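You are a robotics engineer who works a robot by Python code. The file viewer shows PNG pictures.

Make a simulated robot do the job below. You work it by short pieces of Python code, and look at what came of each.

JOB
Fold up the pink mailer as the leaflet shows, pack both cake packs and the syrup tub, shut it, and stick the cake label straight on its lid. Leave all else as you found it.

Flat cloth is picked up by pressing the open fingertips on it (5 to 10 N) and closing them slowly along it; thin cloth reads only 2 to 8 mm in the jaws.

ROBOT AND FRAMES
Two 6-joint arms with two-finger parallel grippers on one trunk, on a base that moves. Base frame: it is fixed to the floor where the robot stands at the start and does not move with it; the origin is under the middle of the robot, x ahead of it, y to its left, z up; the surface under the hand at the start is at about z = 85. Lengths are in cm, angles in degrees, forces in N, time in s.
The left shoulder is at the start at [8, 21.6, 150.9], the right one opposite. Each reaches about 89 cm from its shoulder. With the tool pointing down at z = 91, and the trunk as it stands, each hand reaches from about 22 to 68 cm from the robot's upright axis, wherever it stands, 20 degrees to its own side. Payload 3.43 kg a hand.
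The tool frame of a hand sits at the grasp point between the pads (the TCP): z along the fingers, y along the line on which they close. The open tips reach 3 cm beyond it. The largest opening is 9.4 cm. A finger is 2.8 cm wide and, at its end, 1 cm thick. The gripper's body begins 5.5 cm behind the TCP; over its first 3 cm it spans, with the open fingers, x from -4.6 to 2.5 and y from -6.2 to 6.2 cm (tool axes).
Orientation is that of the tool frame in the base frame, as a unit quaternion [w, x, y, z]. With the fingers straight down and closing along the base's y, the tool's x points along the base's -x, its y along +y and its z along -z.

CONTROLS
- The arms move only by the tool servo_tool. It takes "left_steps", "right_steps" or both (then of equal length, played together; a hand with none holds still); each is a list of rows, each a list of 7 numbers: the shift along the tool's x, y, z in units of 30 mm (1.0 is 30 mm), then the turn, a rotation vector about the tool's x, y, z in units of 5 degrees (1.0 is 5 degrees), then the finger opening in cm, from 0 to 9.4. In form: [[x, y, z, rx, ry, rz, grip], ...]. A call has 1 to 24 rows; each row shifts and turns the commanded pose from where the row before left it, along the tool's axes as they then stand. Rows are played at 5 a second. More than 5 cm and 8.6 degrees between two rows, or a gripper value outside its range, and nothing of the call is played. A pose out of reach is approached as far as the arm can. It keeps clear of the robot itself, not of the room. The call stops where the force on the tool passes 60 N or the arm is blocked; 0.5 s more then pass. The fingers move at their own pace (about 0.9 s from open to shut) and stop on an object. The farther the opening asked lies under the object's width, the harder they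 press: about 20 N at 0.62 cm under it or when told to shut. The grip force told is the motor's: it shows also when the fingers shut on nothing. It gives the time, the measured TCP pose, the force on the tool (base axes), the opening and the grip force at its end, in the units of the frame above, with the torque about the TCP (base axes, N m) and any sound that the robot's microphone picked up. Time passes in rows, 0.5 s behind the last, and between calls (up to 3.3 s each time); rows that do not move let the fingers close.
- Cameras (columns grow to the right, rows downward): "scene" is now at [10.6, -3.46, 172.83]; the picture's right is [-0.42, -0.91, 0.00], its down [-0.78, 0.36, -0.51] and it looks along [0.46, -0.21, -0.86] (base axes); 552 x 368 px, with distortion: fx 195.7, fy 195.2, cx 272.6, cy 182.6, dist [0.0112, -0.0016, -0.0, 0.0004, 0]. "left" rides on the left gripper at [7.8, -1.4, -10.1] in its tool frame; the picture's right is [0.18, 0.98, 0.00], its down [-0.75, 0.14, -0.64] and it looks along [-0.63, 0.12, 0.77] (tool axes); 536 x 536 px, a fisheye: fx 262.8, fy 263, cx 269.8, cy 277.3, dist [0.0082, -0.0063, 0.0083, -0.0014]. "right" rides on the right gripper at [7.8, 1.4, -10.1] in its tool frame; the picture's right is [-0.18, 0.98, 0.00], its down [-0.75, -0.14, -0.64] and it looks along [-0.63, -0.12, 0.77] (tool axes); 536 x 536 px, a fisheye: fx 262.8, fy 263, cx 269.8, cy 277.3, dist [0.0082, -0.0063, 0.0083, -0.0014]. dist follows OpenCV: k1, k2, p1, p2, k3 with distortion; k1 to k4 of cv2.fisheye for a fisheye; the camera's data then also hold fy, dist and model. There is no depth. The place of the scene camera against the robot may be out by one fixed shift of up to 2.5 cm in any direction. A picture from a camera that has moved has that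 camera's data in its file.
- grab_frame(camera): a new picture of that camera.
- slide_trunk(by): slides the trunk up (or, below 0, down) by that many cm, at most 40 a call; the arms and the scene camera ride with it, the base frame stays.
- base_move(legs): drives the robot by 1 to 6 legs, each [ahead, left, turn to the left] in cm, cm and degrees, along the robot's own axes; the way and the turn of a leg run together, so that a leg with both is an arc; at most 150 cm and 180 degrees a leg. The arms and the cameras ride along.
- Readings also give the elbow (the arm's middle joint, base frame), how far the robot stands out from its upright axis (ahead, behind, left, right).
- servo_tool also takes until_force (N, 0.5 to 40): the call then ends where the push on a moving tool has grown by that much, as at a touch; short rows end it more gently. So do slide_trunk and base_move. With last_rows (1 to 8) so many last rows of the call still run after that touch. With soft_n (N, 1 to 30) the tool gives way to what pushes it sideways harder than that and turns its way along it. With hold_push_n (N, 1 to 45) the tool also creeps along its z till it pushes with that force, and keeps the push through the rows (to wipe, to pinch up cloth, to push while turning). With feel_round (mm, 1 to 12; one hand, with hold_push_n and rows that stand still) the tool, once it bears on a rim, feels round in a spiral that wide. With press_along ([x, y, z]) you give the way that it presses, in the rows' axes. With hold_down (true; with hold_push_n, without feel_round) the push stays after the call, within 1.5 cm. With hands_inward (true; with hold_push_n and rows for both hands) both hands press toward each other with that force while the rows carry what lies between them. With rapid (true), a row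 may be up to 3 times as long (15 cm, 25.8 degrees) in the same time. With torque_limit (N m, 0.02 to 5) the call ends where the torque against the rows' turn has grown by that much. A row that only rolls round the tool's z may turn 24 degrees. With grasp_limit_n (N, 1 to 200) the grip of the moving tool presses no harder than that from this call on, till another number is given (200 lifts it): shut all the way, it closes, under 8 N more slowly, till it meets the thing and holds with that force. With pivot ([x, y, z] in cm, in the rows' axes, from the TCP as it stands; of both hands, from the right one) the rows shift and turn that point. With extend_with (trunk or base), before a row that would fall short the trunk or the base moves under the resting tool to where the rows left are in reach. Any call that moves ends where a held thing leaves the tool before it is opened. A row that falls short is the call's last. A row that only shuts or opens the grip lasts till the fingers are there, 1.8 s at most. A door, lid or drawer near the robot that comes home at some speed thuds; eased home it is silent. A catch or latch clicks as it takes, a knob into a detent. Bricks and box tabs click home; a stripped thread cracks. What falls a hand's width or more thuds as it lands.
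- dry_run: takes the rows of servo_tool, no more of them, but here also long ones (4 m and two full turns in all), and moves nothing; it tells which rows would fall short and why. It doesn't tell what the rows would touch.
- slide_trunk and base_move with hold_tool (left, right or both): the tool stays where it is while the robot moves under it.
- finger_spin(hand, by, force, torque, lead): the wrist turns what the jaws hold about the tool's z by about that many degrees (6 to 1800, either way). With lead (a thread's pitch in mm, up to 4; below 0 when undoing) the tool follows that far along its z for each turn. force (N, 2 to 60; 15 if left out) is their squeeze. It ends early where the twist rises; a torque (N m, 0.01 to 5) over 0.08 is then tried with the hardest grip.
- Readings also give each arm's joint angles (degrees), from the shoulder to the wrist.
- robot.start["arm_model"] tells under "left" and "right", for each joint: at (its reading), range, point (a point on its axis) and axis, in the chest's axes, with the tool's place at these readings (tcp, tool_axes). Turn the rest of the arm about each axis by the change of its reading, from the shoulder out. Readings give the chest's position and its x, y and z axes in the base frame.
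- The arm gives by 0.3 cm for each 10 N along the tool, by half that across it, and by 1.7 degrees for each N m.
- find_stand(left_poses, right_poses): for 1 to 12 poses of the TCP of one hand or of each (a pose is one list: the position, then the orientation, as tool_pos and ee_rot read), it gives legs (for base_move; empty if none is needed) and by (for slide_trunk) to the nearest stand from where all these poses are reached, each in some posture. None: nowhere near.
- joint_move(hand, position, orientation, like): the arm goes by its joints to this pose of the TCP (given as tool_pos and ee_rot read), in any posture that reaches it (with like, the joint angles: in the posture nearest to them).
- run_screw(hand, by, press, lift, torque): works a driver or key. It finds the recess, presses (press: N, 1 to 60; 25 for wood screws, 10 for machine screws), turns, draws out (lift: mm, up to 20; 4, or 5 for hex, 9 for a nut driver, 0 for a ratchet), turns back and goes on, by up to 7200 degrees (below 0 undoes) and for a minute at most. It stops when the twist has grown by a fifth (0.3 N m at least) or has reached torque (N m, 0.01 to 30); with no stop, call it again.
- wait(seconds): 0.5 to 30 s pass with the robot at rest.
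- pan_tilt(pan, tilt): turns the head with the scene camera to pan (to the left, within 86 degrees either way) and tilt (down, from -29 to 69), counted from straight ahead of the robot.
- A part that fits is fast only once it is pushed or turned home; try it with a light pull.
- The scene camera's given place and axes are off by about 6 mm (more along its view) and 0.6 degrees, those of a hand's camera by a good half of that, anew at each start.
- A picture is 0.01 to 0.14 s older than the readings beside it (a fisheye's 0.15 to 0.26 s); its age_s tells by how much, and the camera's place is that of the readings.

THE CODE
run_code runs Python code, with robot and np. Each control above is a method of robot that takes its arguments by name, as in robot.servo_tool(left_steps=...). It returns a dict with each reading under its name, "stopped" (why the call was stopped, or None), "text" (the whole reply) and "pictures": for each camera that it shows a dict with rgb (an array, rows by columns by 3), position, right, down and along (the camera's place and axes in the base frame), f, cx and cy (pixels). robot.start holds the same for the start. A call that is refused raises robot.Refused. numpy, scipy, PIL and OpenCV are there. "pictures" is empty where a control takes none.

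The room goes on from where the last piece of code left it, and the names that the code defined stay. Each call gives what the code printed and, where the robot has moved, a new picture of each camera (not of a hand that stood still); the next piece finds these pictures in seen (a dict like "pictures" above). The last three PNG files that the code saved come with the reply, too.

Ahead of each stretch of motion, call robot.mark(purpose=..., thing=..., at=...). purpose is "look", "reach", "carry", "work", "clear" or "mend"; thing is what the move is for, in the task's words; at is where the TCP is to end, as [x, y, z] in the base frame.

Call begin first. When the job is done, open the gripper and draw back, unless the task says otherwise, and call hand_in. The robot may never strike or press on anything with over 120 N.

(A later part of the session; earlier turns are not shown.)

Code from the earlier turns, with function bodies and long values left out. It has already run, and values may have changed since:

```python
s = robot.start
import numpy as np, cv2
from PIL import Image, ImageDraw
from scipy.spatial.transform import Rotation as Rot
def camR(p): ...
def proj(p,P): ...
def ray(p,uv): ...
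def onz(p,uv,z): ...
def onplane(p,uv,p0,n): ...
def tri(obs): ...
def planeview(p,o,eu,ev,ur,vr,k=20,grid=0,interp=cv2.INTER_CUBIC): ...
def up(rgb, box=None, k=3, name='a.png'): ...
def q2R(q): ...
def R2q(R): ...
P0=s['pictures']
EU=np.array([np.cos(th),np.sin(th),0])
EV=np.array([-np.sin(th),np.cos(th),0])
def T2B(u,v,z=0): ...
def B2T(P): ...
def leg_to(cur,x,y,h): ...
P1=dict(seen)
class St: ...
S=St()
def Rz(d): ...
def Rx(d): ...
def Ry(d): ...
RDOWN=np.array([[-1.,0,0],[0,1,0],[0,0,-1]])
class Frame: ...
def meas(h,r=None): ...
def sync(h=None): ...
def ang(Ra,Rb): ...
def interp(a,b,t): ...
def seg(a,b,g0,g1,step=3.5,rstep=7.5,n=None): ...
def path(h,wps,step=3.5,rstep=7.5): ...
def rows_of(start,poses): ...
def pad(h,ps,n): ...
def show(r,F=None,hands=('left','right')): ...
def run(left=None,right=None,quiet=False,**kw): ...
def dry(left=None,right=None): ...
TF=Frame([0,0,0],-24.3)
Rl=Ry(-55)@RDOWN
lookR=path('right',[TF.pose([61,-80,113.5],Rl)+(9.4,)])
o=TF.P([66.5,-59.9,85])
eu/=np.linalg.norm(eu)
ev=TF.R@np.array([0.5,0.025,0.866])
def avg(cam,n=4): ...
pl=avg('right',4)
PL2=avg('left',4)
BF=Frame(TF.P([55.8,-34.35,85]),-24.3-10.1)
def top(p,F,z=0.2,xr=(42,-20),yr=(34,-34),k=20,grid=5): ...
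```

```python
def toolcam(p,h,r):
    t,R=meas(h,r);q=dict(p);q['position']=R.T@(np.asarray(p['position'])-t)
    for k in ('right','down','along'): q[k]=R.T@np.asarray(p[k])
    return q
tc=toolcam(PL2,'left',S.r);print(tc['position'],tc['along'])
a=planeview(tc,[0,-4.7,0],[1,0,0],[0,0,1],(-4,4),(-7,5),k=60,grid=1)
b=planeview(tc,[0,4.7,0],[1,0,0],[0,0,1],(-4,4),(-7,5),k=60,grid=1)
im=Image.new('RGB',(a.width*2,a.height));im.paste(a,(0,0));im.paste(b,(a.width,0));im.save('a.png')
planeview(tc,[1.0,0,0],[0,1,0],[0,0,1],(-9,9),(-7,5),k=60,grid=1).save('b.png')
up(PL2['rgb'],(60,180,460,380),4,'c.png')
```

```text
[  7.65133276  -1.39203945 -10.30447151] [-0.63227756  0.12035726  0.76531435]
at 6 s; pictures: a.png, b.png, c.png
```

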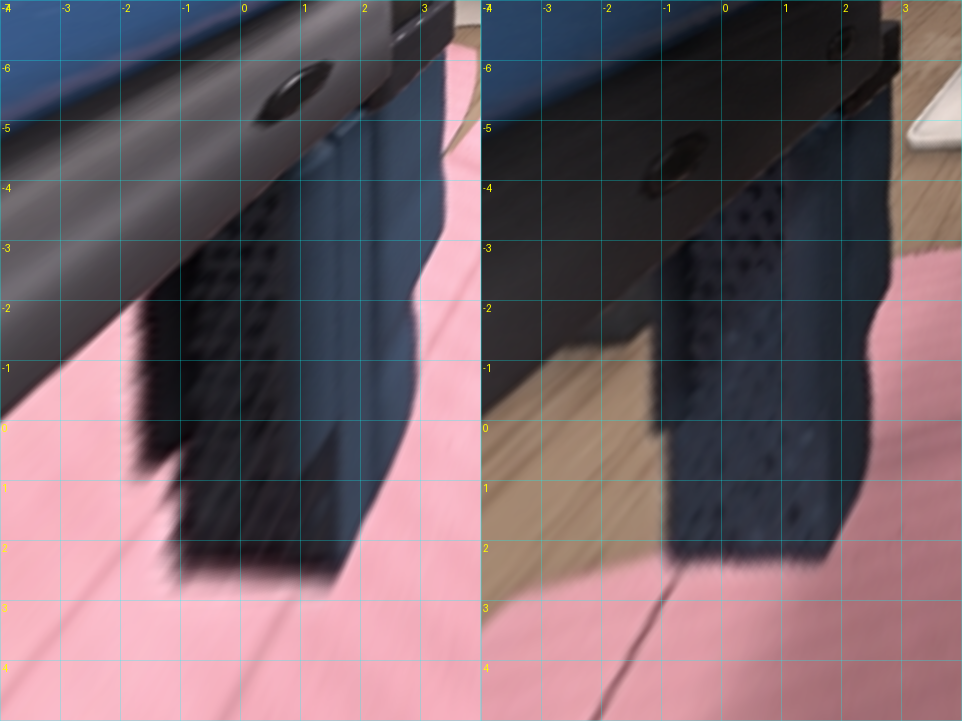

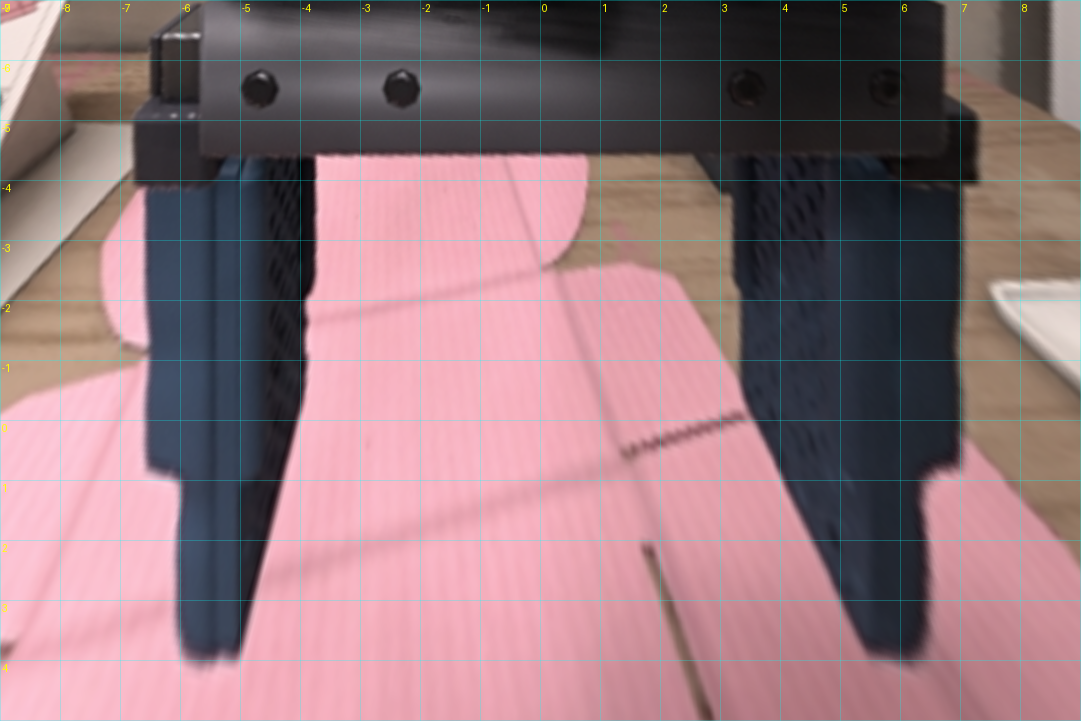

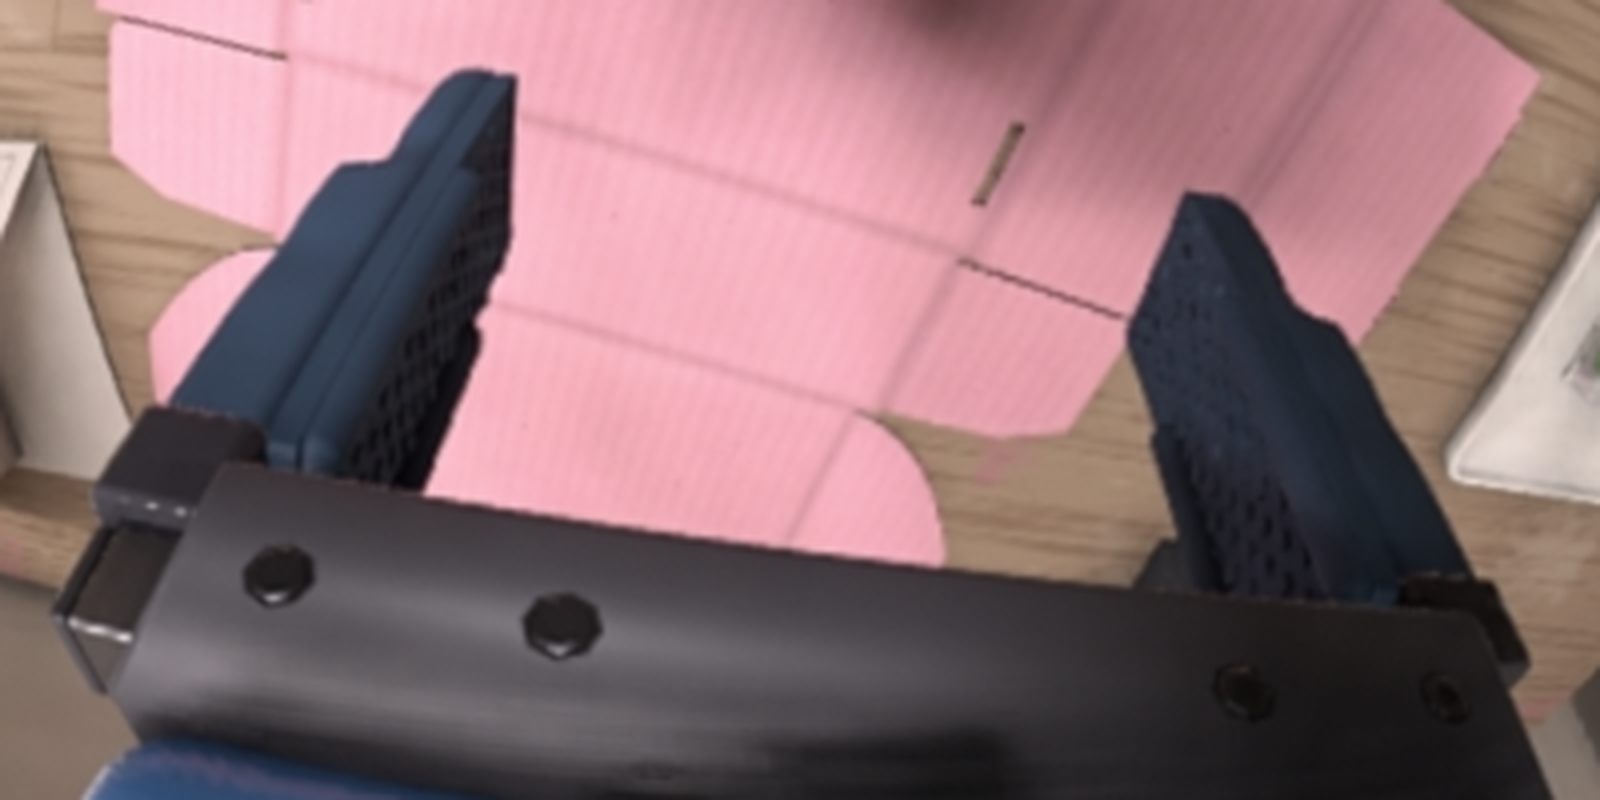

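```python
open('kin.py','w').write('''
from scipy.optimize import least_squares
AM=robot.start['arm_model'];JI=[0,1,3,4,5,6]
def fk(h,q):
    m=AM[h];R=np.eye(3);t=np.zeros(3);pts=[]
    for i in range(7):
        p=np.array(m['point'][i]);pts.append(R@p+t)
        if i==2: continue
        a=np.array(m['axis'][i]);a=a/np.linalg.norm(a)
        Ri=Rot.from_rotvec(a*np.radians(q[i]-m['at'][i])).as_matrix()
        t=R@(p-Ri@p)+t;R=R@Ri
    A=np.array(m['tool_axes']).T
    return R@np.array(m['tcp'])+t,R@A,pts
def chest(r=None,dz=0,d=(0,0,0)):
    r=r or S.r;C=np.array(r['chest axes']);hd=r['robot x, y, heading'][2]
    return np.array(r['chest position'])+[0,0,dz]+np.array(d),Rz(hd)
def ik(h,p,R,q0,ch):
    pc=ch[1].T@(p-ch[0]);Rc=ch[1].T@R
    def f(x):
        q=np.zeros(7);q[JI]=x;a,B,_=fk(h,q)
        return np.r_[a-pc,20*Rot.from_matrix(B@Rc.T).as_rotvec()]
    s=least_squares(f,np.array(q0,float)[JI],method='lm');q=np.zeros(7);q[JI]=s.x
    return q,np.linalg.norm(s.fun)
def chk(h,poses,q0=None,dz=0,d=(0,0,0),every=3,F=None):
    F=F or S.F;ch=chest(dz=dz,d=d);q=np.array(S.r[h+'_joint angles'] if q0 is None else q0,float);rg=np.array(AM[h]['range'])
    for i,ps in enumerate(poses):
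        q1,e=ik(h,ps[0],ps[1],q,ch);mg=np.minimum(q1-rg[:,0],rg[:,1]-q1);mg[2]=99
        bad=e>0.05 or mg.min()<2 or np.abs(q1-q).max()>25
        if bad or i%every==0 or i==len(poses)-1:
            pts=fk(h,q1)[2]
            print(i,np.round(q1[JI]),'e%.2f'%e,'mg%.0f'%mg.min(),'dq%.0f'%np.abs(q1-q).max(),'elb',np.round(F.inv(ch[0]+ch[1]@pts[3])),'wr',np.round(F.inv(ch[0]+ch[1]@pts[5])),'BAD' if bad else '')
        q=q1
    return q
''')
exec(open('kin.py').read())
sync()
BF=Frame(BF.P([0.25,0,0]),BF.deg); S.F=BF
def tip2tcp(p,R,w=0,side=0,xo=0):
    # p: point at the fingertip end (inner edge of finger 'side')
    return np.asarray(p,float)-R@np.array([xo,side*w/2,3.0])
Lh=path('left',[BF.pose([2,6.4,6],RDOWN)+(9.4,)])
Rf=Ry(-3)@Rz(90)@RDOWN
Rh=path('right',[TF.pose([44,-60,108],Ry(-25)@Rz(40)@RDOWN)+(9.4,),BF.pose(tip2tcp([-17,-7.5,3],Rf,9.4,1),Rf)+(9.4,)])
chk('left',Lh);chk('right',Rh)
dry(left=Lh,right=Rh);
```

```text
0 [ -22.   23.   81.    0. -104.   19.] e0.00 mg11 dq6 elb [-32.  11.  34.] wr [-1.  4. 38.] 
3 [-19.  27.  59.   0. -86.  11.] e0.00 mg29 dq9 elb [-30.  11.  35.] wr [ 1.  6. 29.] 
4 [-19.  31.  48.   0. -78.   9.] e0.00 mg37 dq11 elb [-28.  11.  37.] wr [ 2.  6. 26.] 
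0 [ 36.  10. 104.  30. -73. -39.] e0.00 mg42 dq5 elb [-33. -33.  31.] wr [ -5. -46.  41.] 
3 [ 29.   0. 118.  21. -84. -46.] e0.00 mg29 dq4 elb [-38. -29.  30.] wr [-10. -39.  42.] 
6 [ 17.  -9. 128.   9. -92. -50.] e0.00 mg19 dq5 elb [-44. -28.  30.] wr [-14. -32.  42.] 
9 [  1. -12. 124.   2. -92. -51.] e0.00 mg23 dq5 elb [-46. -29.  30.] wr [-15. -24.  38.] 
12 [-14.  -9. 111.  -1. -91. -52.] e0.00 mg24 dq5 elb [-43. -29.  30.] wr [-14. -16.  33.] 
15 [-26.  -1.  92.  -2. -89. -54.] e0.00 mg26 dq7 elb [-39. -26.  30.] wr [-14.  -7.  27.] 
every row is in reach
at 6 s; pictures: scene
```

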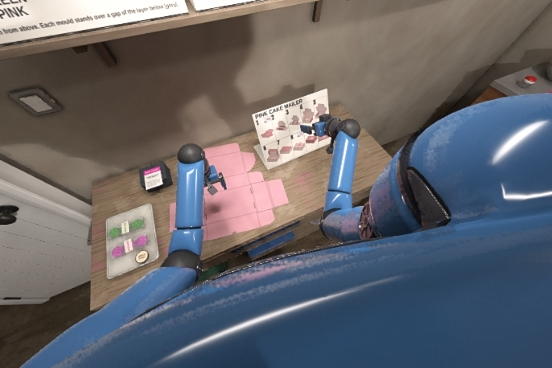

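```python
Lh=path('left',[BF.pose([2,6.4,4.3],RDOWN)+(9.4,12)])
Rh=path('right',[TF.pose([44,-60,106],Ry(-25)@Rz(40)@RDOWN)+(9.4,),BF.pose(tip2tcp([-17,-7.5,1.2],Rf,9.4,1),Rf)+(9.4,)])
robot.mark(purpose='reach',thing='front wall of the pink mailer',at=Rh[-1][0].tolist())
r=run(left=Lh,right=Rh)
pr=avg('right',2);pL=avg('left',2)
top(pr,BF,xr=(10,-22),yr=(15,-22),k=30,grid=2).save('a.png')
top(pL,BF,xr=(18,-18),yr=(25,-14),k=30,grid=2).save('b.png')
```

```text
t 9.7 stopped: None
  left pos [2.09 6.57 4.51] z [ 0.    0.01 -1.  ] y [-0.    1.    0.01] F [ 0.2  0.6 -0.7] M [ 0.    0.   -0.02] w 9.39 gf 0.1 err [0.09 0.17 0.21] 0.4 q [-18.7, 32.1, 0.0, 42.3, -0.3, -74.4, 8.8]
  right pos [-12.37  -7.35   3.77] z [ 0.06 -0.   -1.  ] y [-1.   -0.   -0.06] F [-0.9  0.5  0.5] M [-0.01 -0.02  0.01] w 9.42 gf 0.1 err [ 0.1   0.15 -0.67] 0.4 q [-26.5, 0.2, 0.0, 86.7, -2.1, -84.4, -53.4]
  > left joints allow a turn about the tool's z of: [180.0, -160.0]
  > right joints allow a turn about the tool's z of: [220.0, -110.0]
at 10 s; pictures: scene, right, left, a.png, b.png
```

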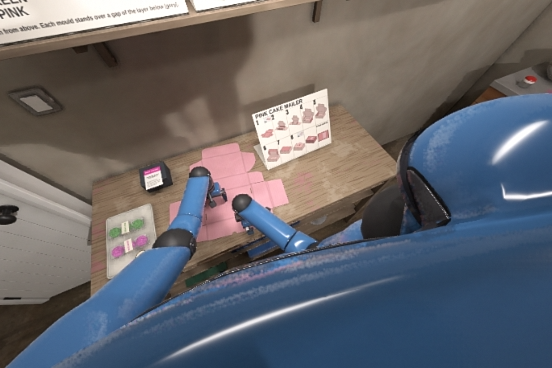

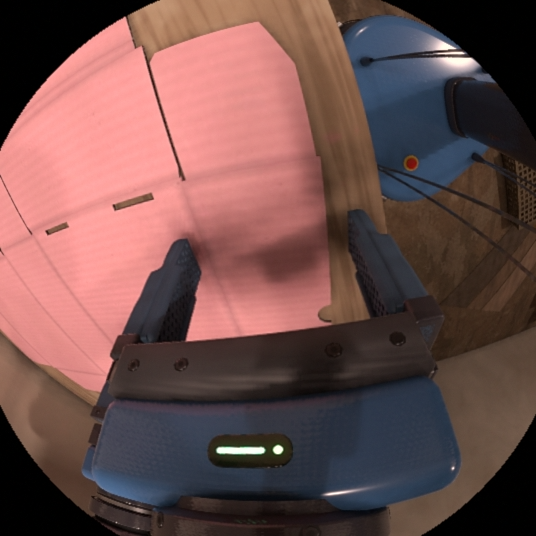

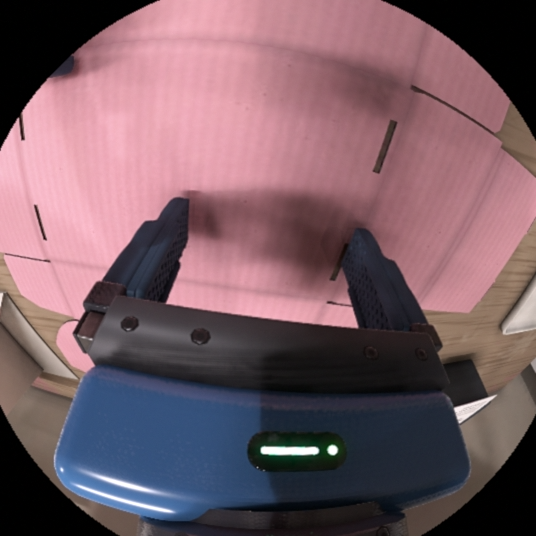

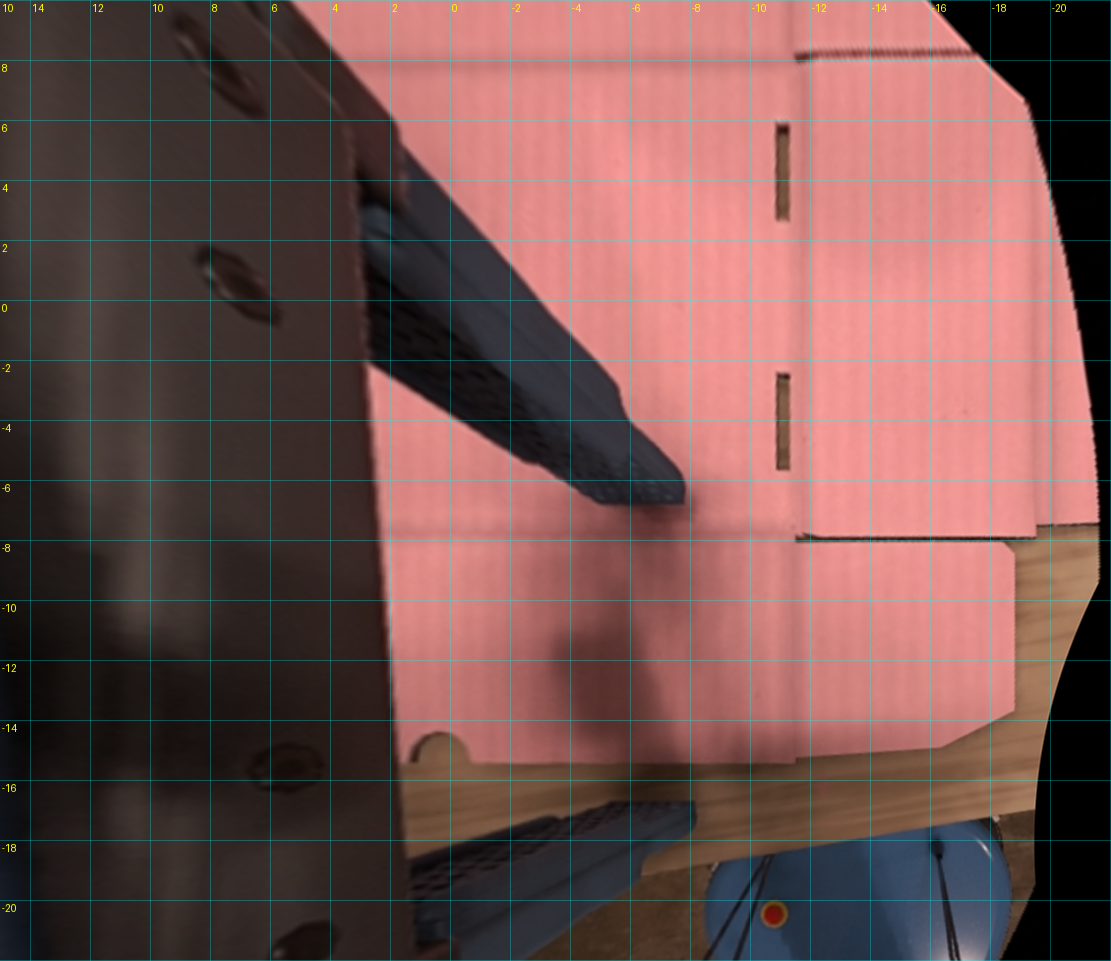

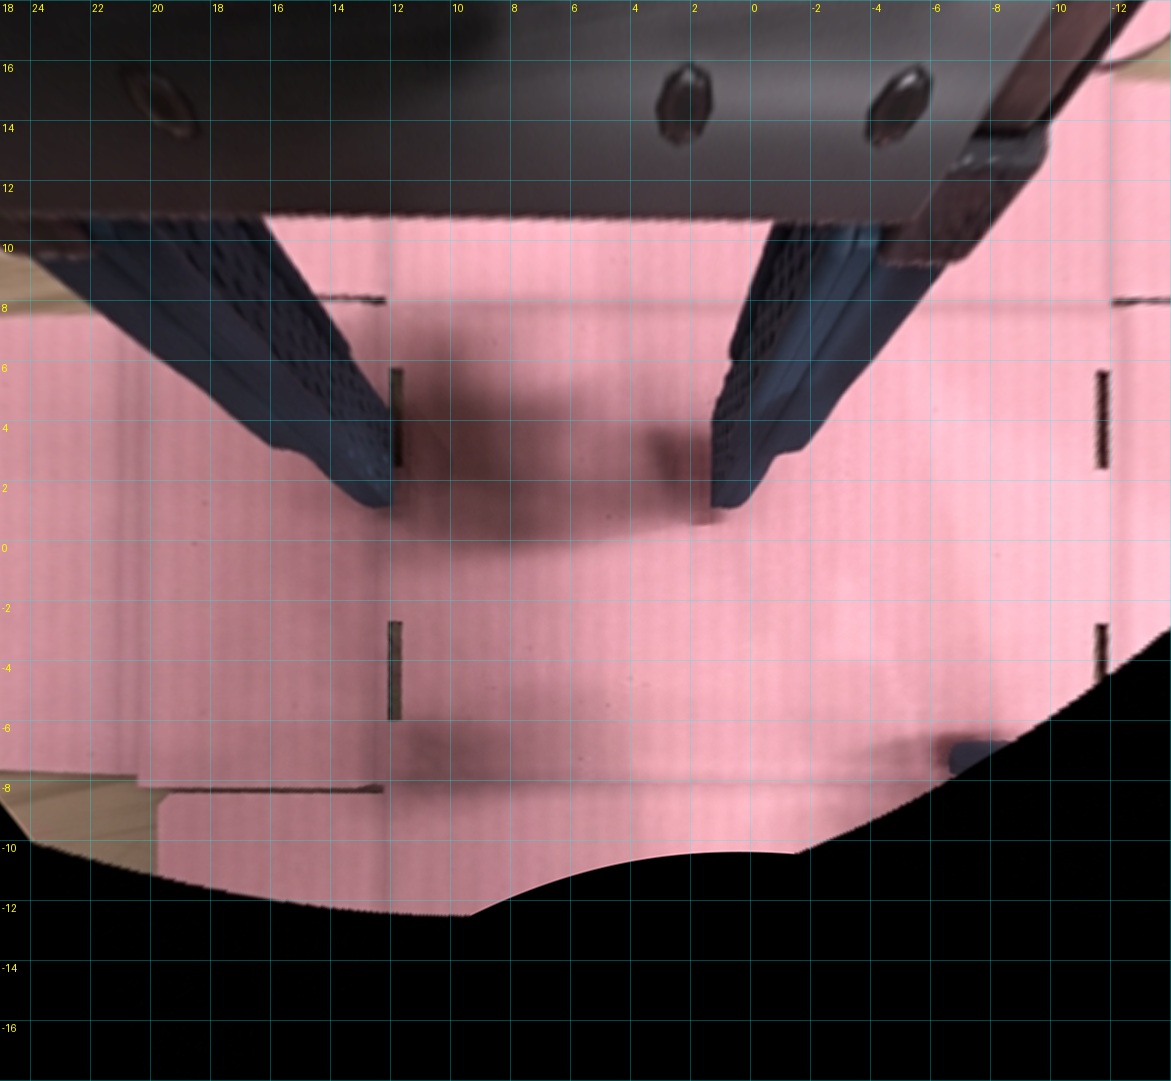

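```python
CT={}
for h in ('left','right'):
    p=P0[h];t,R=meas(h,s)
    CT[h]=[RDOWN.T@(p['position']-t),RDOWN.T@camR(p).T]
    print(h,CT[h][0],np.round(CT[h][1].T,4).tolist())
obs={'left':[(P0['left'],s),(PL2,S.log[0]),(pL,S.r)],'right':[(P0['right'],s),(pl,S.log[0]),(pr,S.r)]}
for h in obs:
    offs=[]
    for p,rr in obs[h]:
        R=camR(p).T@CT[h][1].T;t,Rm=meas(h,rr)
        offs.append(R.T@(p['position']-t));print(h,np.round(offs[-1],2),round(ang(R,Rm),2))
g=robot.grab_frame(camera='right');print([k for k in g.keys()]);print(g['text'])
```

```text
left [  7.85  -1.43 -10.15] [[0.186, 0.9826, -0.0], [-0.7533, 0.1426, -0.642], [-0.6308, 0.1194, 0.7667]]
right [  7.71   1.32 -10.08] [[-0.1842, 0.9829, -0.0003], [-0.7538, -0.1415, -0.6416], [-0.6307, -0.118, 0.767]]
left [  7.85  -1.43 -10.15] 0.16
left [  7.63  -1.38 -10.32] 0.16
left [  7.68  -1.59 -10.12] 0.17
right [  7.71   1.32 -10.08] 0.11
right [  7.8    1.61 -10.09] 0.18
right [ 7.67  1.35 -9.96] 0.19
['stopped', 'text', 'taken', 'pictures']
taken
at 10 s; pictures: none, as the robot has not moved
```

```python
open('mot2.py','w').write('''
def _ct(sg):
    a=np.array([-0.6307,0.1187*sg,0.7668]);a/=np.linalg.norm(a);r=np.array([0.185*sg,0.9827,0]);r-=a*(r@a);r/=np.linalg.norm(r)
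    return np.array([7.76,-1.45*sg,-10.12]),np.array([r,np.cross(a,r),a]).T
CT={'left':_ct(1),'right':_ct(-1)}
def campose(h,p=None):
    p=p or robot.grab_frame(camera=h)['pictures'][h]
    R=camR(p).T@CT[h][1].T;return np.asarray(p['position'])-R@CT[h][0],R
def meas(h,r=None):
    r=r or S.r
    if h in r.get('pictures',{}): return campose(h,r['pictures'][h])
    return np.array(r[h+'_tool_pos'],float),q2R(r[h+'_ee_rot'])
def syncp(h):
    S.cmd[h]=(campose(h)[0],S.cmd[h][1])
def syncall(h): S.cmd[h]=campose(h)
def where(h,side=0,w=None,F=None):
    F=F or S.F;p,R=campose(h);w=S.r[h+'_width'] if w is None else w
    return np.round(F.inv(p+R@np.array([0,side*w/2,3.0])),2)
def run(left=None,right=None,quiet=False,**kw):
    ps={h:p for h,p in (('left',left),('right',right)) if p is not None}
    n=max(len(p) for p in ps.values());ps={h:pad(h,p,n) for h,p in ps.items()}
    nc=int(np.ceil(n/24)); sz=int(np.ceil(n/nc))
    for i in range(0,n,sz):
        a={h+'_steps':rows_of(S.cmd[h],p[i:i+sz]) for h,p in ps.items()}
        r=robot.servo_tool(**a,**kw);S.r=r;S.log.append(r);st={h:S.cmd[h] for h in ps}
        for h,p in ps.items():
            e=p[i:i+sz][-1];S.cmd[h]=(e[0],e[1]);S.grip[h]=e[2]
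        if r['stopped'] or kw.get('hold_push_n') or kw.get('soft_n'):
            if not quiet: show(r,hands=list(ps))
            for h,p in ps.items():
                m=meas(h,r);c=[st[h]+(S.grip[h],)]+p[i:i+sz]
                if kw.get('soft_n') or max(ang(x[1],st[h][1]) for x in c)>0.3 and r['stopped']: S.cmd[h]=m
                else: S.cmd[h]=(m[0],S.cmd[h][1])
            if r['stopped']: return r
        elif i+sz>=n and not quiet: show(r,hands=list(ps))
    return r
def still(h,n=1,g=None): return [S.cmd[h]+(S.grip[h] if g is None else g,)]*n
def rel(h,d,n=None,g=None,F=None,step=3.5):
    F=F or S.F;return path(h,[(S.cmd[h][0]+F.R@np.asarray(d,float),S.cmd[h][1],g,n)],step=step)
''')
old_meas=meas
R0=Rz(-24.45)@RDOWN
Rs0=q2R([-0.001,0.212,0.977,-0.001])
trueL=R0@old_meas('left',S.log[0])[1].T@S.cmd['left'][1]
trueR=R0@Rs0.T@(TF.R@Rl)@old_meas('right',S.log[0])[1].T@S.cmd['right'][1]
exec(open('mot2.py').read())
for h,Rt in (('left',trueL),('right',trueR)):
    m=campose(h);print(h,ang(Rt,m[1]),ang(S.cmd[h][1],m[1]),BF.inv(m[0]),np.degrees(Rot.from_matrix(BF.R.T@m[1]@Rt.T@BF.R).as_rotvec()))
    S.cmd[h]=(m[0],Rt)
robot.mark(purpose='work',thing='hold down the pink mailer',at=BF.P([2,6.4,3.1]).tolist())
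pL_=BF.inv(S.cmd['left'][0])
r=run(left=path('left',[BF.pose([pL_[0],pL_[1],3.5],RDOWN)+(9.4,2)])+[BF.pose([pL_[0],pL_[1],3.5-0.12*i],RDOWN)+(9.4,) for i in range(1,11)],until_force=4)
print(where('left',1),where('left',-1))
```

```text
left 0.3221691979352229 0.39550284079976505 [2.16466171 6.44063528 4.51396158] [ 0.30564766 -0.07762687 -0.0659285 ]
right 0.31236086528602686 0.3090172612471312 [-12.26677174  -7.26360701   3.61410106] [0.11644254 0.04810744 0.28582533]
t 11.5 stopped: stopped in row 7 (left hand): the force on the tool changed by as much as was asked; the commanded pose now lies on the row's line, as far along as the tool got
  left pos [2.13 6.57 3.32] z [ 0.  0. -1.] y [0. 1. 0.] F [0.3 0.3 1.2] M [ 0.06 -0.03  0.01] w 9.39 gf 0.1 err [-0.03  0.13  1.02] 0.0 q [-18.5, 33.9, 0.0, 36.7, 0.0, -70.7, 8.6]
  > left joints allow a turn about the tool's z of: [180.0, -160.0]
  > stopped in row 7 (left hand): the force on the tool changed by as much as was asked; the commanded pose now lies on the row's line, as far along as the tool got
[ 2.08 11.29  0.27] [2.07 1.9  0.28]
at 12 s; pictures: scene, left
```

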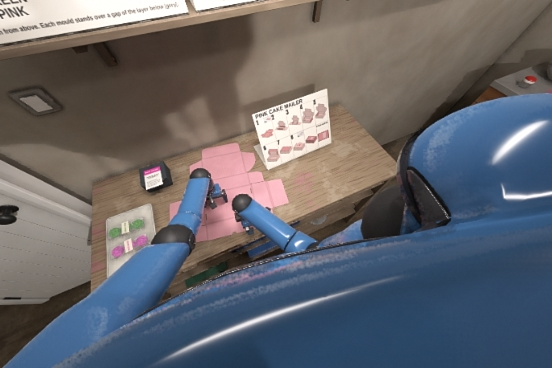

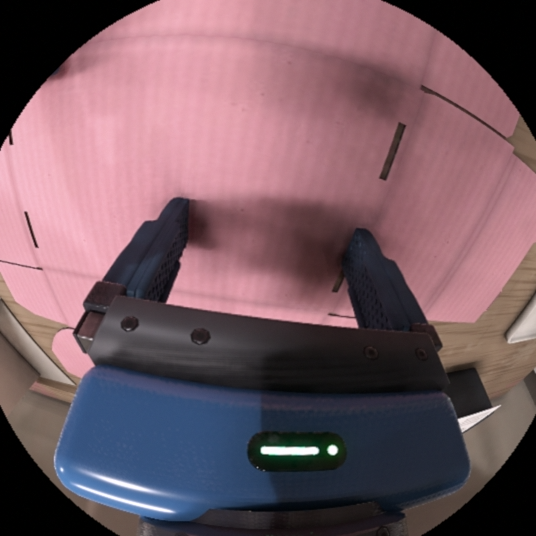

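```python
r=run(left=still('left',3),hold_push_n=22,hold_down=True)
robot.mark(purpose='reach',thing="front wall's edge",at=BF.P(tip2tcp([-16.3,-7.3,0.1],Rf,9.4,1)).tolist())
def tp(p,R,w,side,F=None,xo=0): 
    F=F or BF; return F.pose(tip2tcp(p,R,w,side,xo),R)+(w,)
ps=[tp([-16.4,-7.3,0.4],Rf,9.4,1)]+[tp([-16.4,-7.3,0.4-0.07*i],Rf,9.4,1) for i in range(1,11)]
r=run(right=ps,until_force=2.5)
print(where('right',1),where('right',-1),r['left_ft_force'])
```

```text
t 12.5 stopped: None
  left pos [2.13 6.57 3.31] z [ 0. -0. -1.] y [ 0.  1. -0.] F [-4.8  2.  23.8] M [0.17 0.21 0.08] w 9.36 gf 0.1 err [ 0.    0.   -0.01] 0.1 q [-18.4, 35.5, 0.0, 33.4, 0.0, -69.0, 8.5]
  > left joints allow a turn about the tool's z of: [180.0, -160.0]
t 15.2 stopped: stopped in row 11 (right hand): the force on the tool changed by as much as was asked; the commanded pose now lies on the row's line, as far along as the tool got
  right pos [-12.16  -7.23   3.28] z [ 0.05  0.   -1.  ] y [-1.    0.   -0.05] F [-0.2 -0.3  0.6] M [ 0.02 -0.01  0.06] w 9.42 gf 0.0 err [-0.29  0.07  0.34] 0.1 q [-25.9, 1.1, 0.0, 84.7, -1.8, -83.5, -54.0]
  > right joints allow a turn about the tool's z of: [220.0, -110.0]
  > stopped in row 11 (right hand): the force on the tool changed by as much as was asked; the commanded pose now lies on the row's line, as far along as the tool got
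[-1.665e+01 -7.290e+00 -1.000e-02] [-7.24 -7.28  0.5 ] [-3.1, 4.4, 22.4]
at 15 s; pictures: scene, right
```

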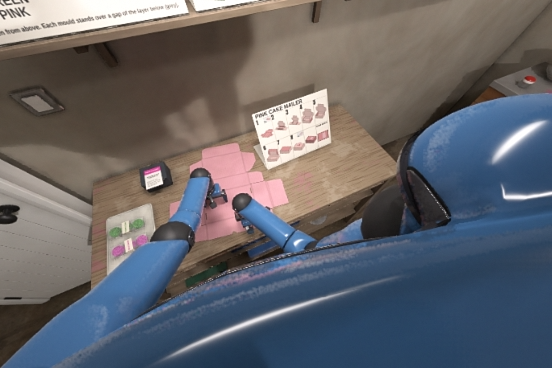

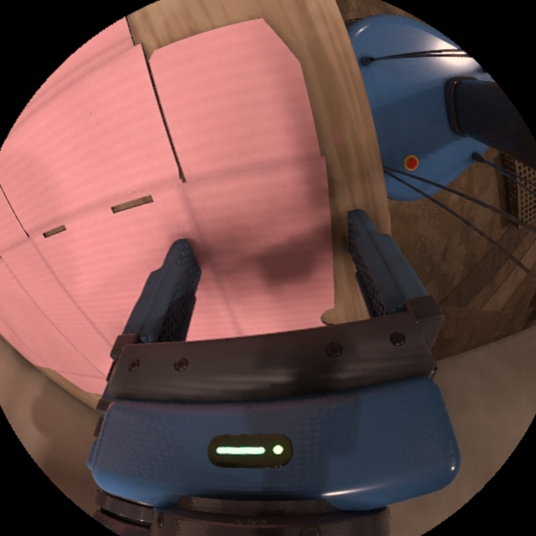

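```python
robot.mark(purpose='work',thing='fold up the front wall',at=BF.P(tip2tcp([-15.4,-7.3,0.0],Rf,9.4,1)).tolist())
ps=rel('right',[0.7,0,-0.04],n=2)
p0=ps[-1][0]
ps+=[(p0+BF.R@np.array([0.1*i,0,0]),ps[-1][1],9.4) for i in range(1,13)]
r=run(right=ps,until_force=7)
print(where('right',1),where('right',-1),BF.R.T@np.array(r['left_ft_force']))
```

```text
t 18.0 stopped: stopped in row 12 (right hand): the force on the tool changed by as much as was asked; the commanded pose now lies on the row's line, as far along as the tool got
  right pos [-11.04  -7.33   3.18] z [ 0.04 -0.   -1.  ] y [-1.   -0.   -0.04] F [-1.7 -1.2 -0.4] M [-0.01  0.07  0.04] w 9.42 gf 0.1 err [-0.78 -0.09 -0.06] 0.7 q [-24.6, 3.0, 0.0, 82.3, -1.4, -83.6, -55.5]
  > right joints allow a turn about the tool's z of: [220.0, -110.0]
  > stopped in row 12 (right hand): the force on the tool changed by as much as was asked; the commanded pose now lies on the row's line, as far along as the tool got
[-15.51  -7.43  -0.05] [-6.09 -7.37  0.35] [-4.85266931  2.13110313 23.7       ]
at 18 s; pictures: scene, right
```

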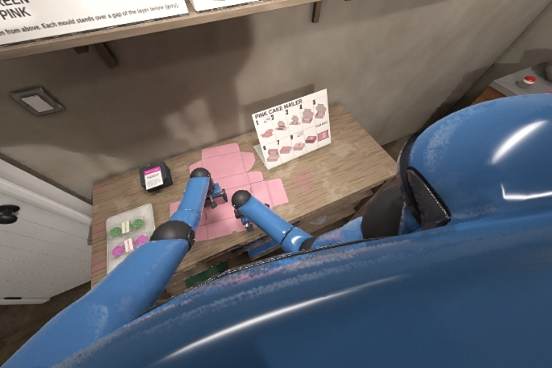

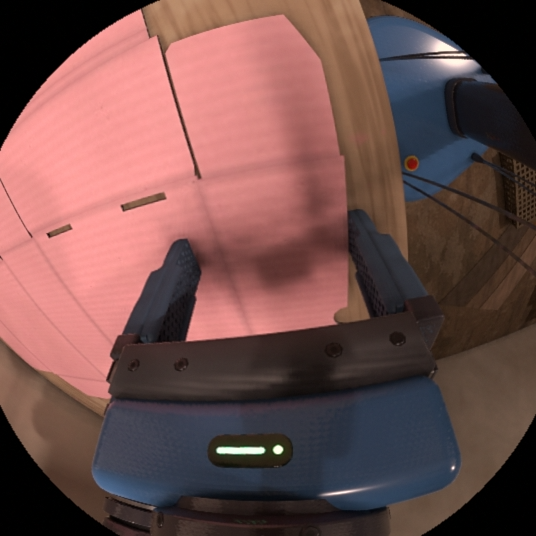

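```python
def liftpose(th,tau,R,dl,s_,w,hx=-7.75,hz=0.12,y=-7.35):
    Rt=Ry(-tau)@Rz(90)@RDOWN
    d=np.array([-np.cos(np.radians(th)),0,np.sin(np.radians(th))])
    if th+tau<=90: p=np.array([hx,y,hz])+(R-dl)*d+s_*Rt[:,2]
    else: p=np.array([hx,y,hz])+(R-dl-s_)*d
    return tp(p,Rt,w,1)
ps=[liftpose(0,3,7.75,0.2,0.15,9.4),liftpose(0,3,7.75,0.35,0.13,9.4)]
for th,tau in [(1.5,3),(4,5),(7,8),(11,12),(15,17),(20,22)]:
    ps.append(liftpose(th,tau,7.75,0.35,0.15,9.4))
ps+=[ps[-1]]*2
chk('right',ps,every=4)
robot.mark(purpose='work',thing='fold up the front wall',at=ps[-1][0].tolist())
r=run(right=ps)
print(where('right',1),BF.R.T@np.array(r['left_ft_force']))
```

```text
0 [-24.   3.  82.  -2. -83. -56.] e0.00 mg32 dq1 elb [-38. -25.  30.] wr [-12.  -7.  24.] 
4 [-26.   0.  88.  -5. -82. -54.] e0.00 mg33 dq3 elb [-39. -26.  30.] wr [-14.  -7.  25.] 
8 [-32.  -7.  97. -15. -74. -46.] e0.00 mg41 dq0 elb [-43. -29.  29.] wr [-19.  -7.  26.] 
9 [-32.  -7.  97. -15. -74. -46.] e0.00 mg41 dq0 elb [-43. -29.  29.] wr [-19.  -7.  26.] 
t 20.9 stopped: None
  right pos [-10.9   -7.42   6.8 ] z [ 0.37  0.   -0.93] y [-0.93 -0.   -0.37] F [0.6 1.4 1.3] M [-0.02 -0.02 -0.03] w 9.42 gf 0.0 err [ 0.51 -0.07 -0.25] 0.3 q [-31.6, -6.3, 0.0, 96.4, -14.9, -74.0, -46.6]
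  > right joints allow a turn about the tool's z of: [210.0, -120.0]
[-14.31  -7.44   2.31] [-2.08958815  0.75074719 22.4       ]
at 21 s; pictures: scene, right
```

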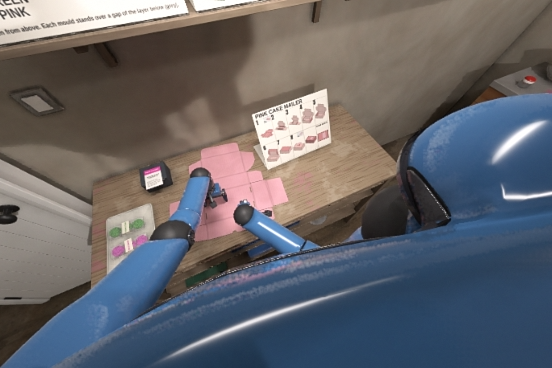

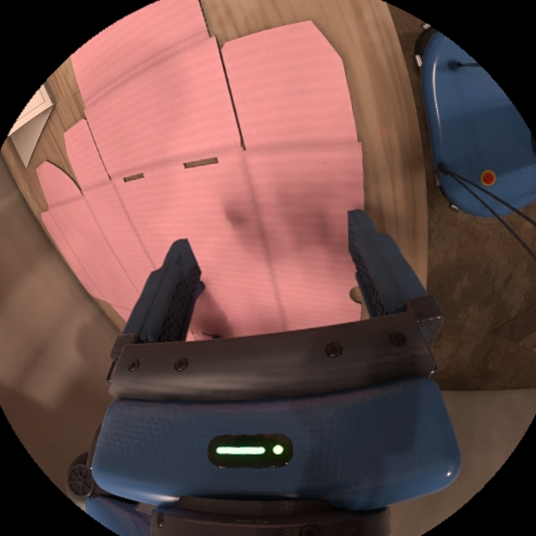

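```python
pr2=avg('right',3);pL2=avg('left',2)
top(pr2,BF,xr=(10,-22),yr=(8,-22),k=30,grid=2).save('a.png')
top(pL2,BF,xr=(18,-18),yr=(25,-14),k=25,grid=2).save('b.png')
pp=S.log[-2]['pictures']['right']
up(pp['rgb'],(300,170,420,340),6,'c.png')
for rr in S.log[-4:]: print(rr['text'],'\n')
```

```text
Traceback (most recent call last):
  File "code19", line 5, in <module>
    pp=S.log[-2]['pictures']['right']
       ~~~~~~~~~~~~~~~~~~~~~^^^^^^^^^
KeyError: 'right'
at 21 s; pictures: a.png, b.png
```

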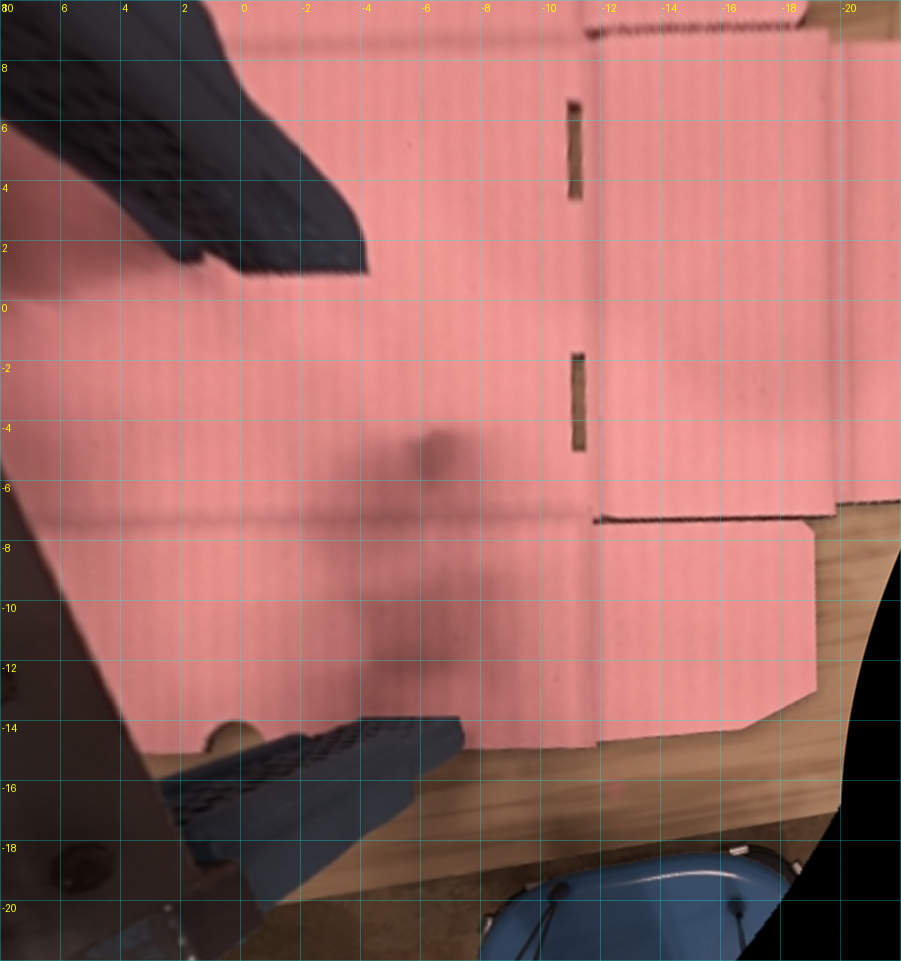

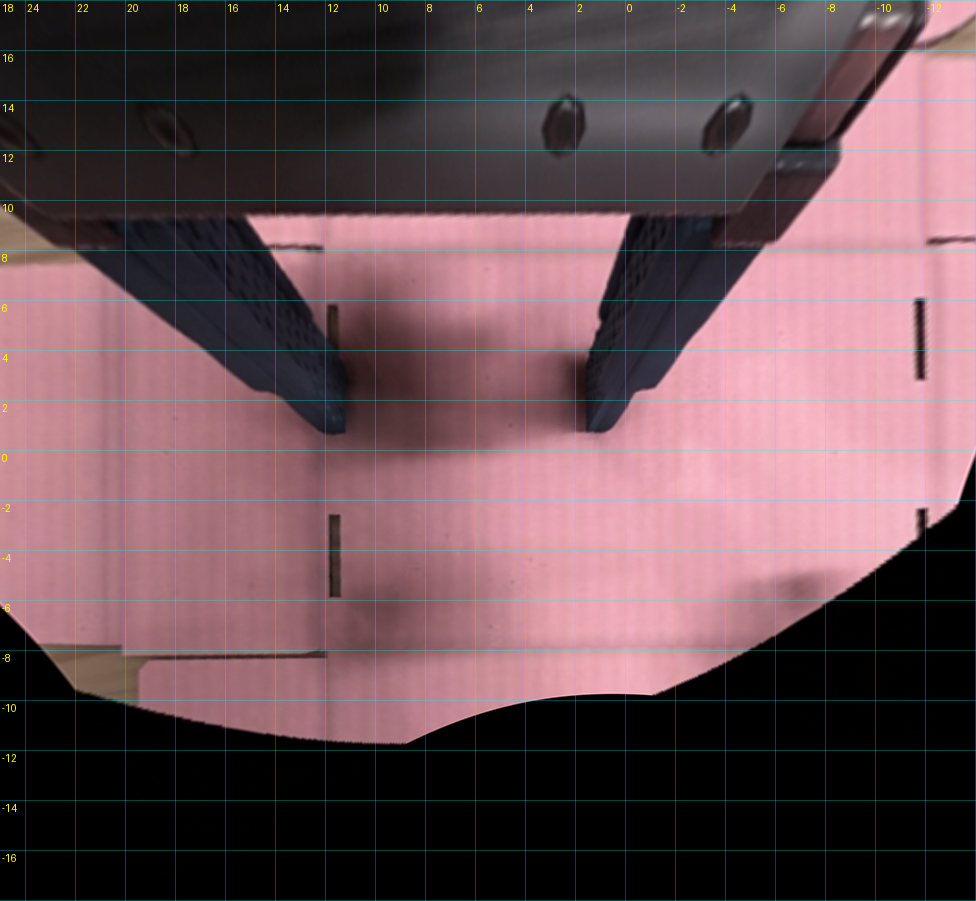

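```python
for rr in S.log[-4:]:
    print(rr['time'],[ (h,np.round(BF.inv(rr[h+'_tool_pos']),2),np.round(BF.R.T@rr[h+'_ft_force'],1),np.round(BF.R.T@rr[h+'_moment'],2),rr[h+'_ee_rot']) for h in ('left','right')],rr['chest position'])
print(S.log[-1]['text'])
for h in ('left','right'):
    m=campose(h);print(h,BF.inv(m[0]),BF.inv(S.cmd[h][0]),np.degrees(Rot.from_matrix(BF.R.T@m[1]@S.cmd[h][1].T@BF.R).as_rotvec()))
up(pr2['rgb'],(300,130,440,340),6,'c.png')
```

```text
12.5 [('left', array([2.13, 6.57, 3.31]), array([-4.8,  2. , 23.8]), array([0.17, 0.21, 0.08]), [0.0, 0.296, 0.955, -0.001]), ('right', array([-12.67,  -7.23,   3.74]), array([ 0.5, -0.2, -0.5]), array([0.02, 0.  , 0.  ]), [0.014, -0.466, 0.884, -0.028])] [-12.32, -30.88, 150.79]
15.2 [('left', array([2.15, 6.57, 3.31]), array([-5. ,  1.9, 22.4]), array([0.15, 0.22, 0.01]), [0.0, 0.296, 0.955, 0.0]), ('right', array([-12.16,  -7.23,   3.28]), array([-0.2, -0.3,  0.6]), array([ 0.02, -0.01,  0.06]), [0.013, -0.466, 0.884, -0.024])] [-12.25, -30.88, 150.76]
18.0 [('left', array([2.07, 6.65, 3.33]), array([-4.9,  2.1, 23.7]), array([0.16, 0.21, 0.13]), [0.001, 0.293, 0.956, 0.001]), ('right', array([-11.04,  -7.33,   3.18]), array([-1.7, -1.2, -0.4]), array([-0.01,  0.07,  0.04]), [0.009, -0.467, 0.884, -0.02])] [-12.41, -30.79, 150.79]
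20.9 [('left', array([2.27, 6.61, 3.31]), array([-2.1,  0.8, 22.4]), array([0.18, 0.17, 0.25]), [0.001, 0.291, 0.957, 0.0]), ('right', array([-10.9 ,  -7.42,   6.8 ]), array([0.6, 1.4, 1.3]), array([-0.02, -0.02, -0.03]), [0.088, -0.459, 0.868, -0.167])] [-12.24, -30.91, 150.82]
time: 20.9
left_tool_pos: [42.53, -50.24, 88.31]
left_ee_rot: [0.001, 0.291, 0.957, 0.0]
left_ft_force: [-1.3, 1.8, 22.4]
left_mean force: [-1.31, 2.23, 22.42]
left_still pressing with: 22
left_moment: [0.25, 0.04, 0.25]
left_width: 9.37
left_gripper_force: 0.0
left_joint angles: [-18.4, 35.7, 0.0, 33.1, 0.0, -68.8, 9.0]
left_elbow: [22.12, -31.07, 123.7]
right_tool_pos: [23.74, -54.37, 91.8]
right_ee_rot: [0.088, -0.459, 0.868, -0.167]
right_ft_force: [1.3, 0.8, 1.3]
right_mean force: [0.29, -0.15, -0.08]
right_moment: [-0.03, 0.0, -0.03]
right_width: 9.42
right_gripper_force: 0.0
right_joint angles: [-31.6, -6.3, 0.0, 96.4, -14.9, -74.0, -46.6]
right_elbow: [-13.79, -54.03, 114.2]
right joints allow a turn about the tool's z of: [210.0, -120.0]
trunk travel left (down, up): [-84.0, 0.0]
robot x, y, heading: [-11.53, -31.28, -24.3]
stands out: [62.3, 38.4, 34.5, 37.8]
chest position: [-12.24, -30.91, 150.82]
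chest axes: [[0.9101, -0.4143, 0.0025], [0.4143, 0.9101, 0.0], [-0.0022, 0.001, 1.0]]
head pan, tilt: [-24.5, 59.3]
left [2.35219663 6.39592282 3.2310186 ] [2.13138175 6.57437538 3.31      ] [ 0.04456682 -0.14653358  0.42577144]
right [-11.06897078  -7.40287012   6.85456147] [-11.41359007  -7.35         7.05407404] [-0.16591104  0.034084    0.34369187]
at 21 s; pictures: c.png
```

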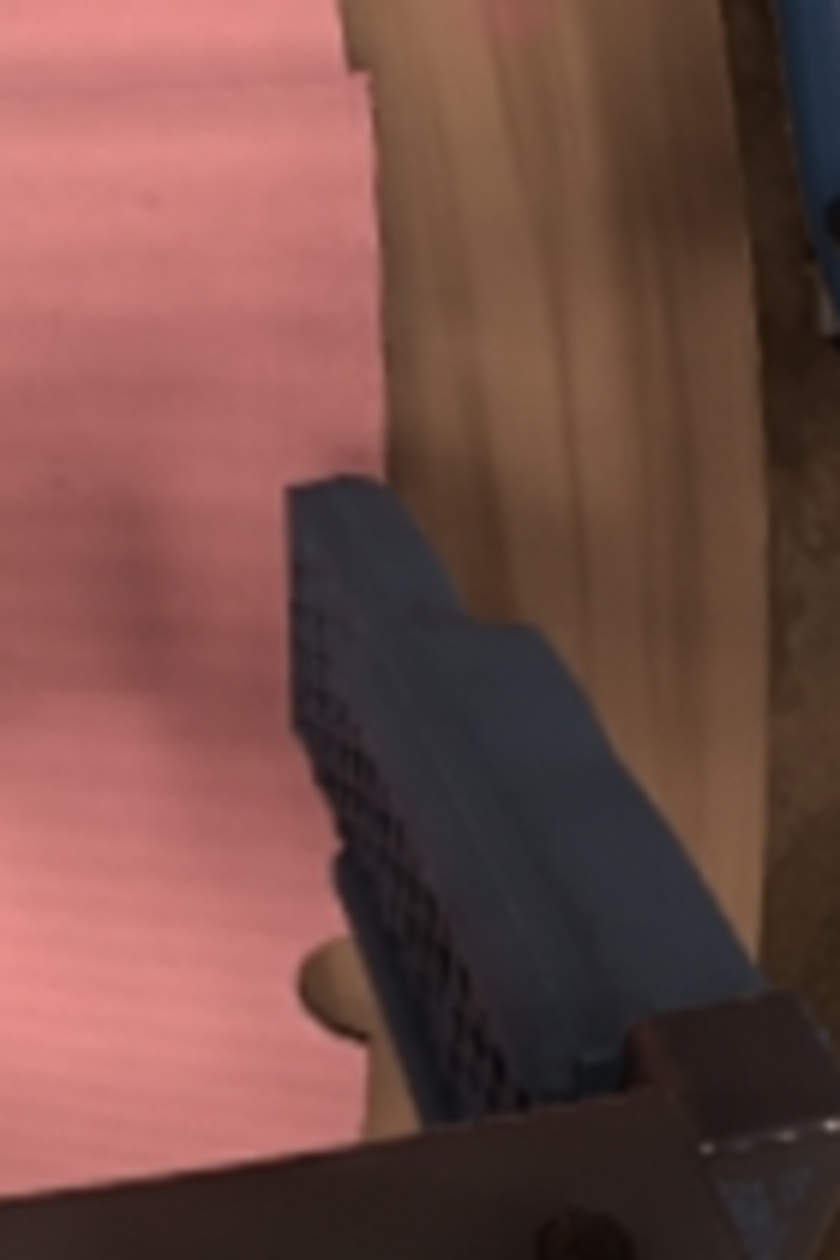

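```python
BF1=Frame(BF.P([0.25,0.0,0]),BF.deg+1.0)   # blank as it lies now
B2=Frame(TF.P([46,-33,85]),-24.3)
syncp('right')
Rt=Ry(-40)@Rz(90)@RDOWN
ps=path('right',[tp([-13.0,-8,2.2],Ry(-33)@Rz(90)@RDOWN,9.4,1,B2),tp([-14.2,-8,0.2],Ry(-38)@Rz(90)@RDOWN,9.4,1,B2),tp([-14,-8,-2.8],Rt,9.4,1,B2)],step=3)
chk('right',ps,F=TF,every=2);dry(right=ps)
hp=BF1.inv(S.cmd['left'][0]);hR=BF1.R.T@campose('left')[1]
print(hp)
pull=path('left',[B2.pose(hp,RDOWN)+(9.4,10)])
chk('left',pull,F=TF);dry(left=pull,right=ps);
```

```text
0 [-35. -12. 102. -18. -70. -45.] e0.00 mg45 dq6 elb [  6. -57. 115.] wr [ 32. -39. 110.] 
2 [-43. -24. 108. -25. -62. -39.] e0.00 mg39 dq5 elb [  1. -62. 116.] wr [ 24. -41. 109.] 
4 [-52. -24.  97. -39. -52. -19.] e0.00 mg42 dq7 elb [  2. -64. 116.] wr [ 20. -41. 103.] 
every row is in reach
[1.99583387 6.54053943 3.31      ]
0 [-19.  32.  41.   0. -72.  10.] e0.00 mg39 dq8 elb [ 31. -19. 122.] wr [ 58. -28. 109.] 
3 [-19.  23.  55.   0. -78.  13.] e0.00 mg37 dq4 elb [ 26. -17. 119.] wr [ 55. -28. 109.] 
6 [-20.  16.  65.   0. -82.  17.] e0.00 mg33 dq3 elb [ 22. -16. 117.] wr [ 51. -27. 109.] 
9 [-21.  10.  74.   0. -84.  21.] e0.00 mg31 dq3 elb [ 19. -15. 116.] wr [ 48. -26. 109.] 
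every row is in reach
at 21 s; pictures: scene
```

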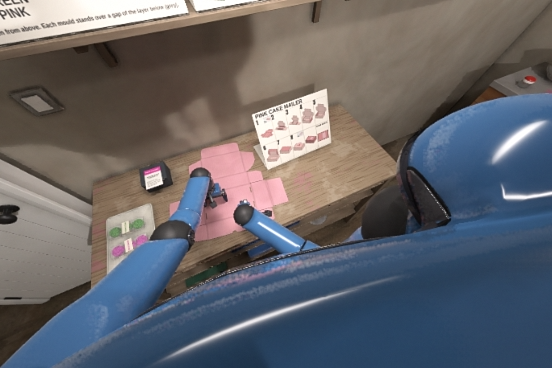

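```python
robot.mark(purpose='reach',thing='front wall from underneath',at=ps[-1][0].tolist())
r=run(right=ps,quiet=True)
robot.mark(purpose='carry',thing='pink mailer to the table edge',at=pull[-1][0].tolist())
S.F=B2
r=run(left=pull+[pull[-1]],hold_push_n=10,hold_down=True)
pr2=avg('right',2);pL2=avg('left',2)
top(pr2,B2,z=0.3,xr=(16,-20),yr=(4,-30),k=28,grid=2).save('a.png')
top(pL2,B2,z=0.3,xr=(18,-18),yr=(25,-14),k=25,grid=2).save('b.png')
print(where('right',1))
```

```text
t 24.9 stopped: None
  left pos [2.37 6.36 3.35] z [ 0.01 -0.   -1.  ] y [ 0.01  1.   -0.  ] F [ 5.3 -0.3 13.1] M [0.11 0.04 0.01] w 9.38 gf 0.1 err [ 0.37 -0.18  0.04] 0.6 q [-21.2, 9.8, 0.0, 74.2, -0.2, -83.6, 21.1]
  > left joints allow a turn about the tool's z of: [190.0, -150.0]
[-13.76  -7.92  -3.03]
at 25 s; pictures: scene, right, left, a.png, b.png
```

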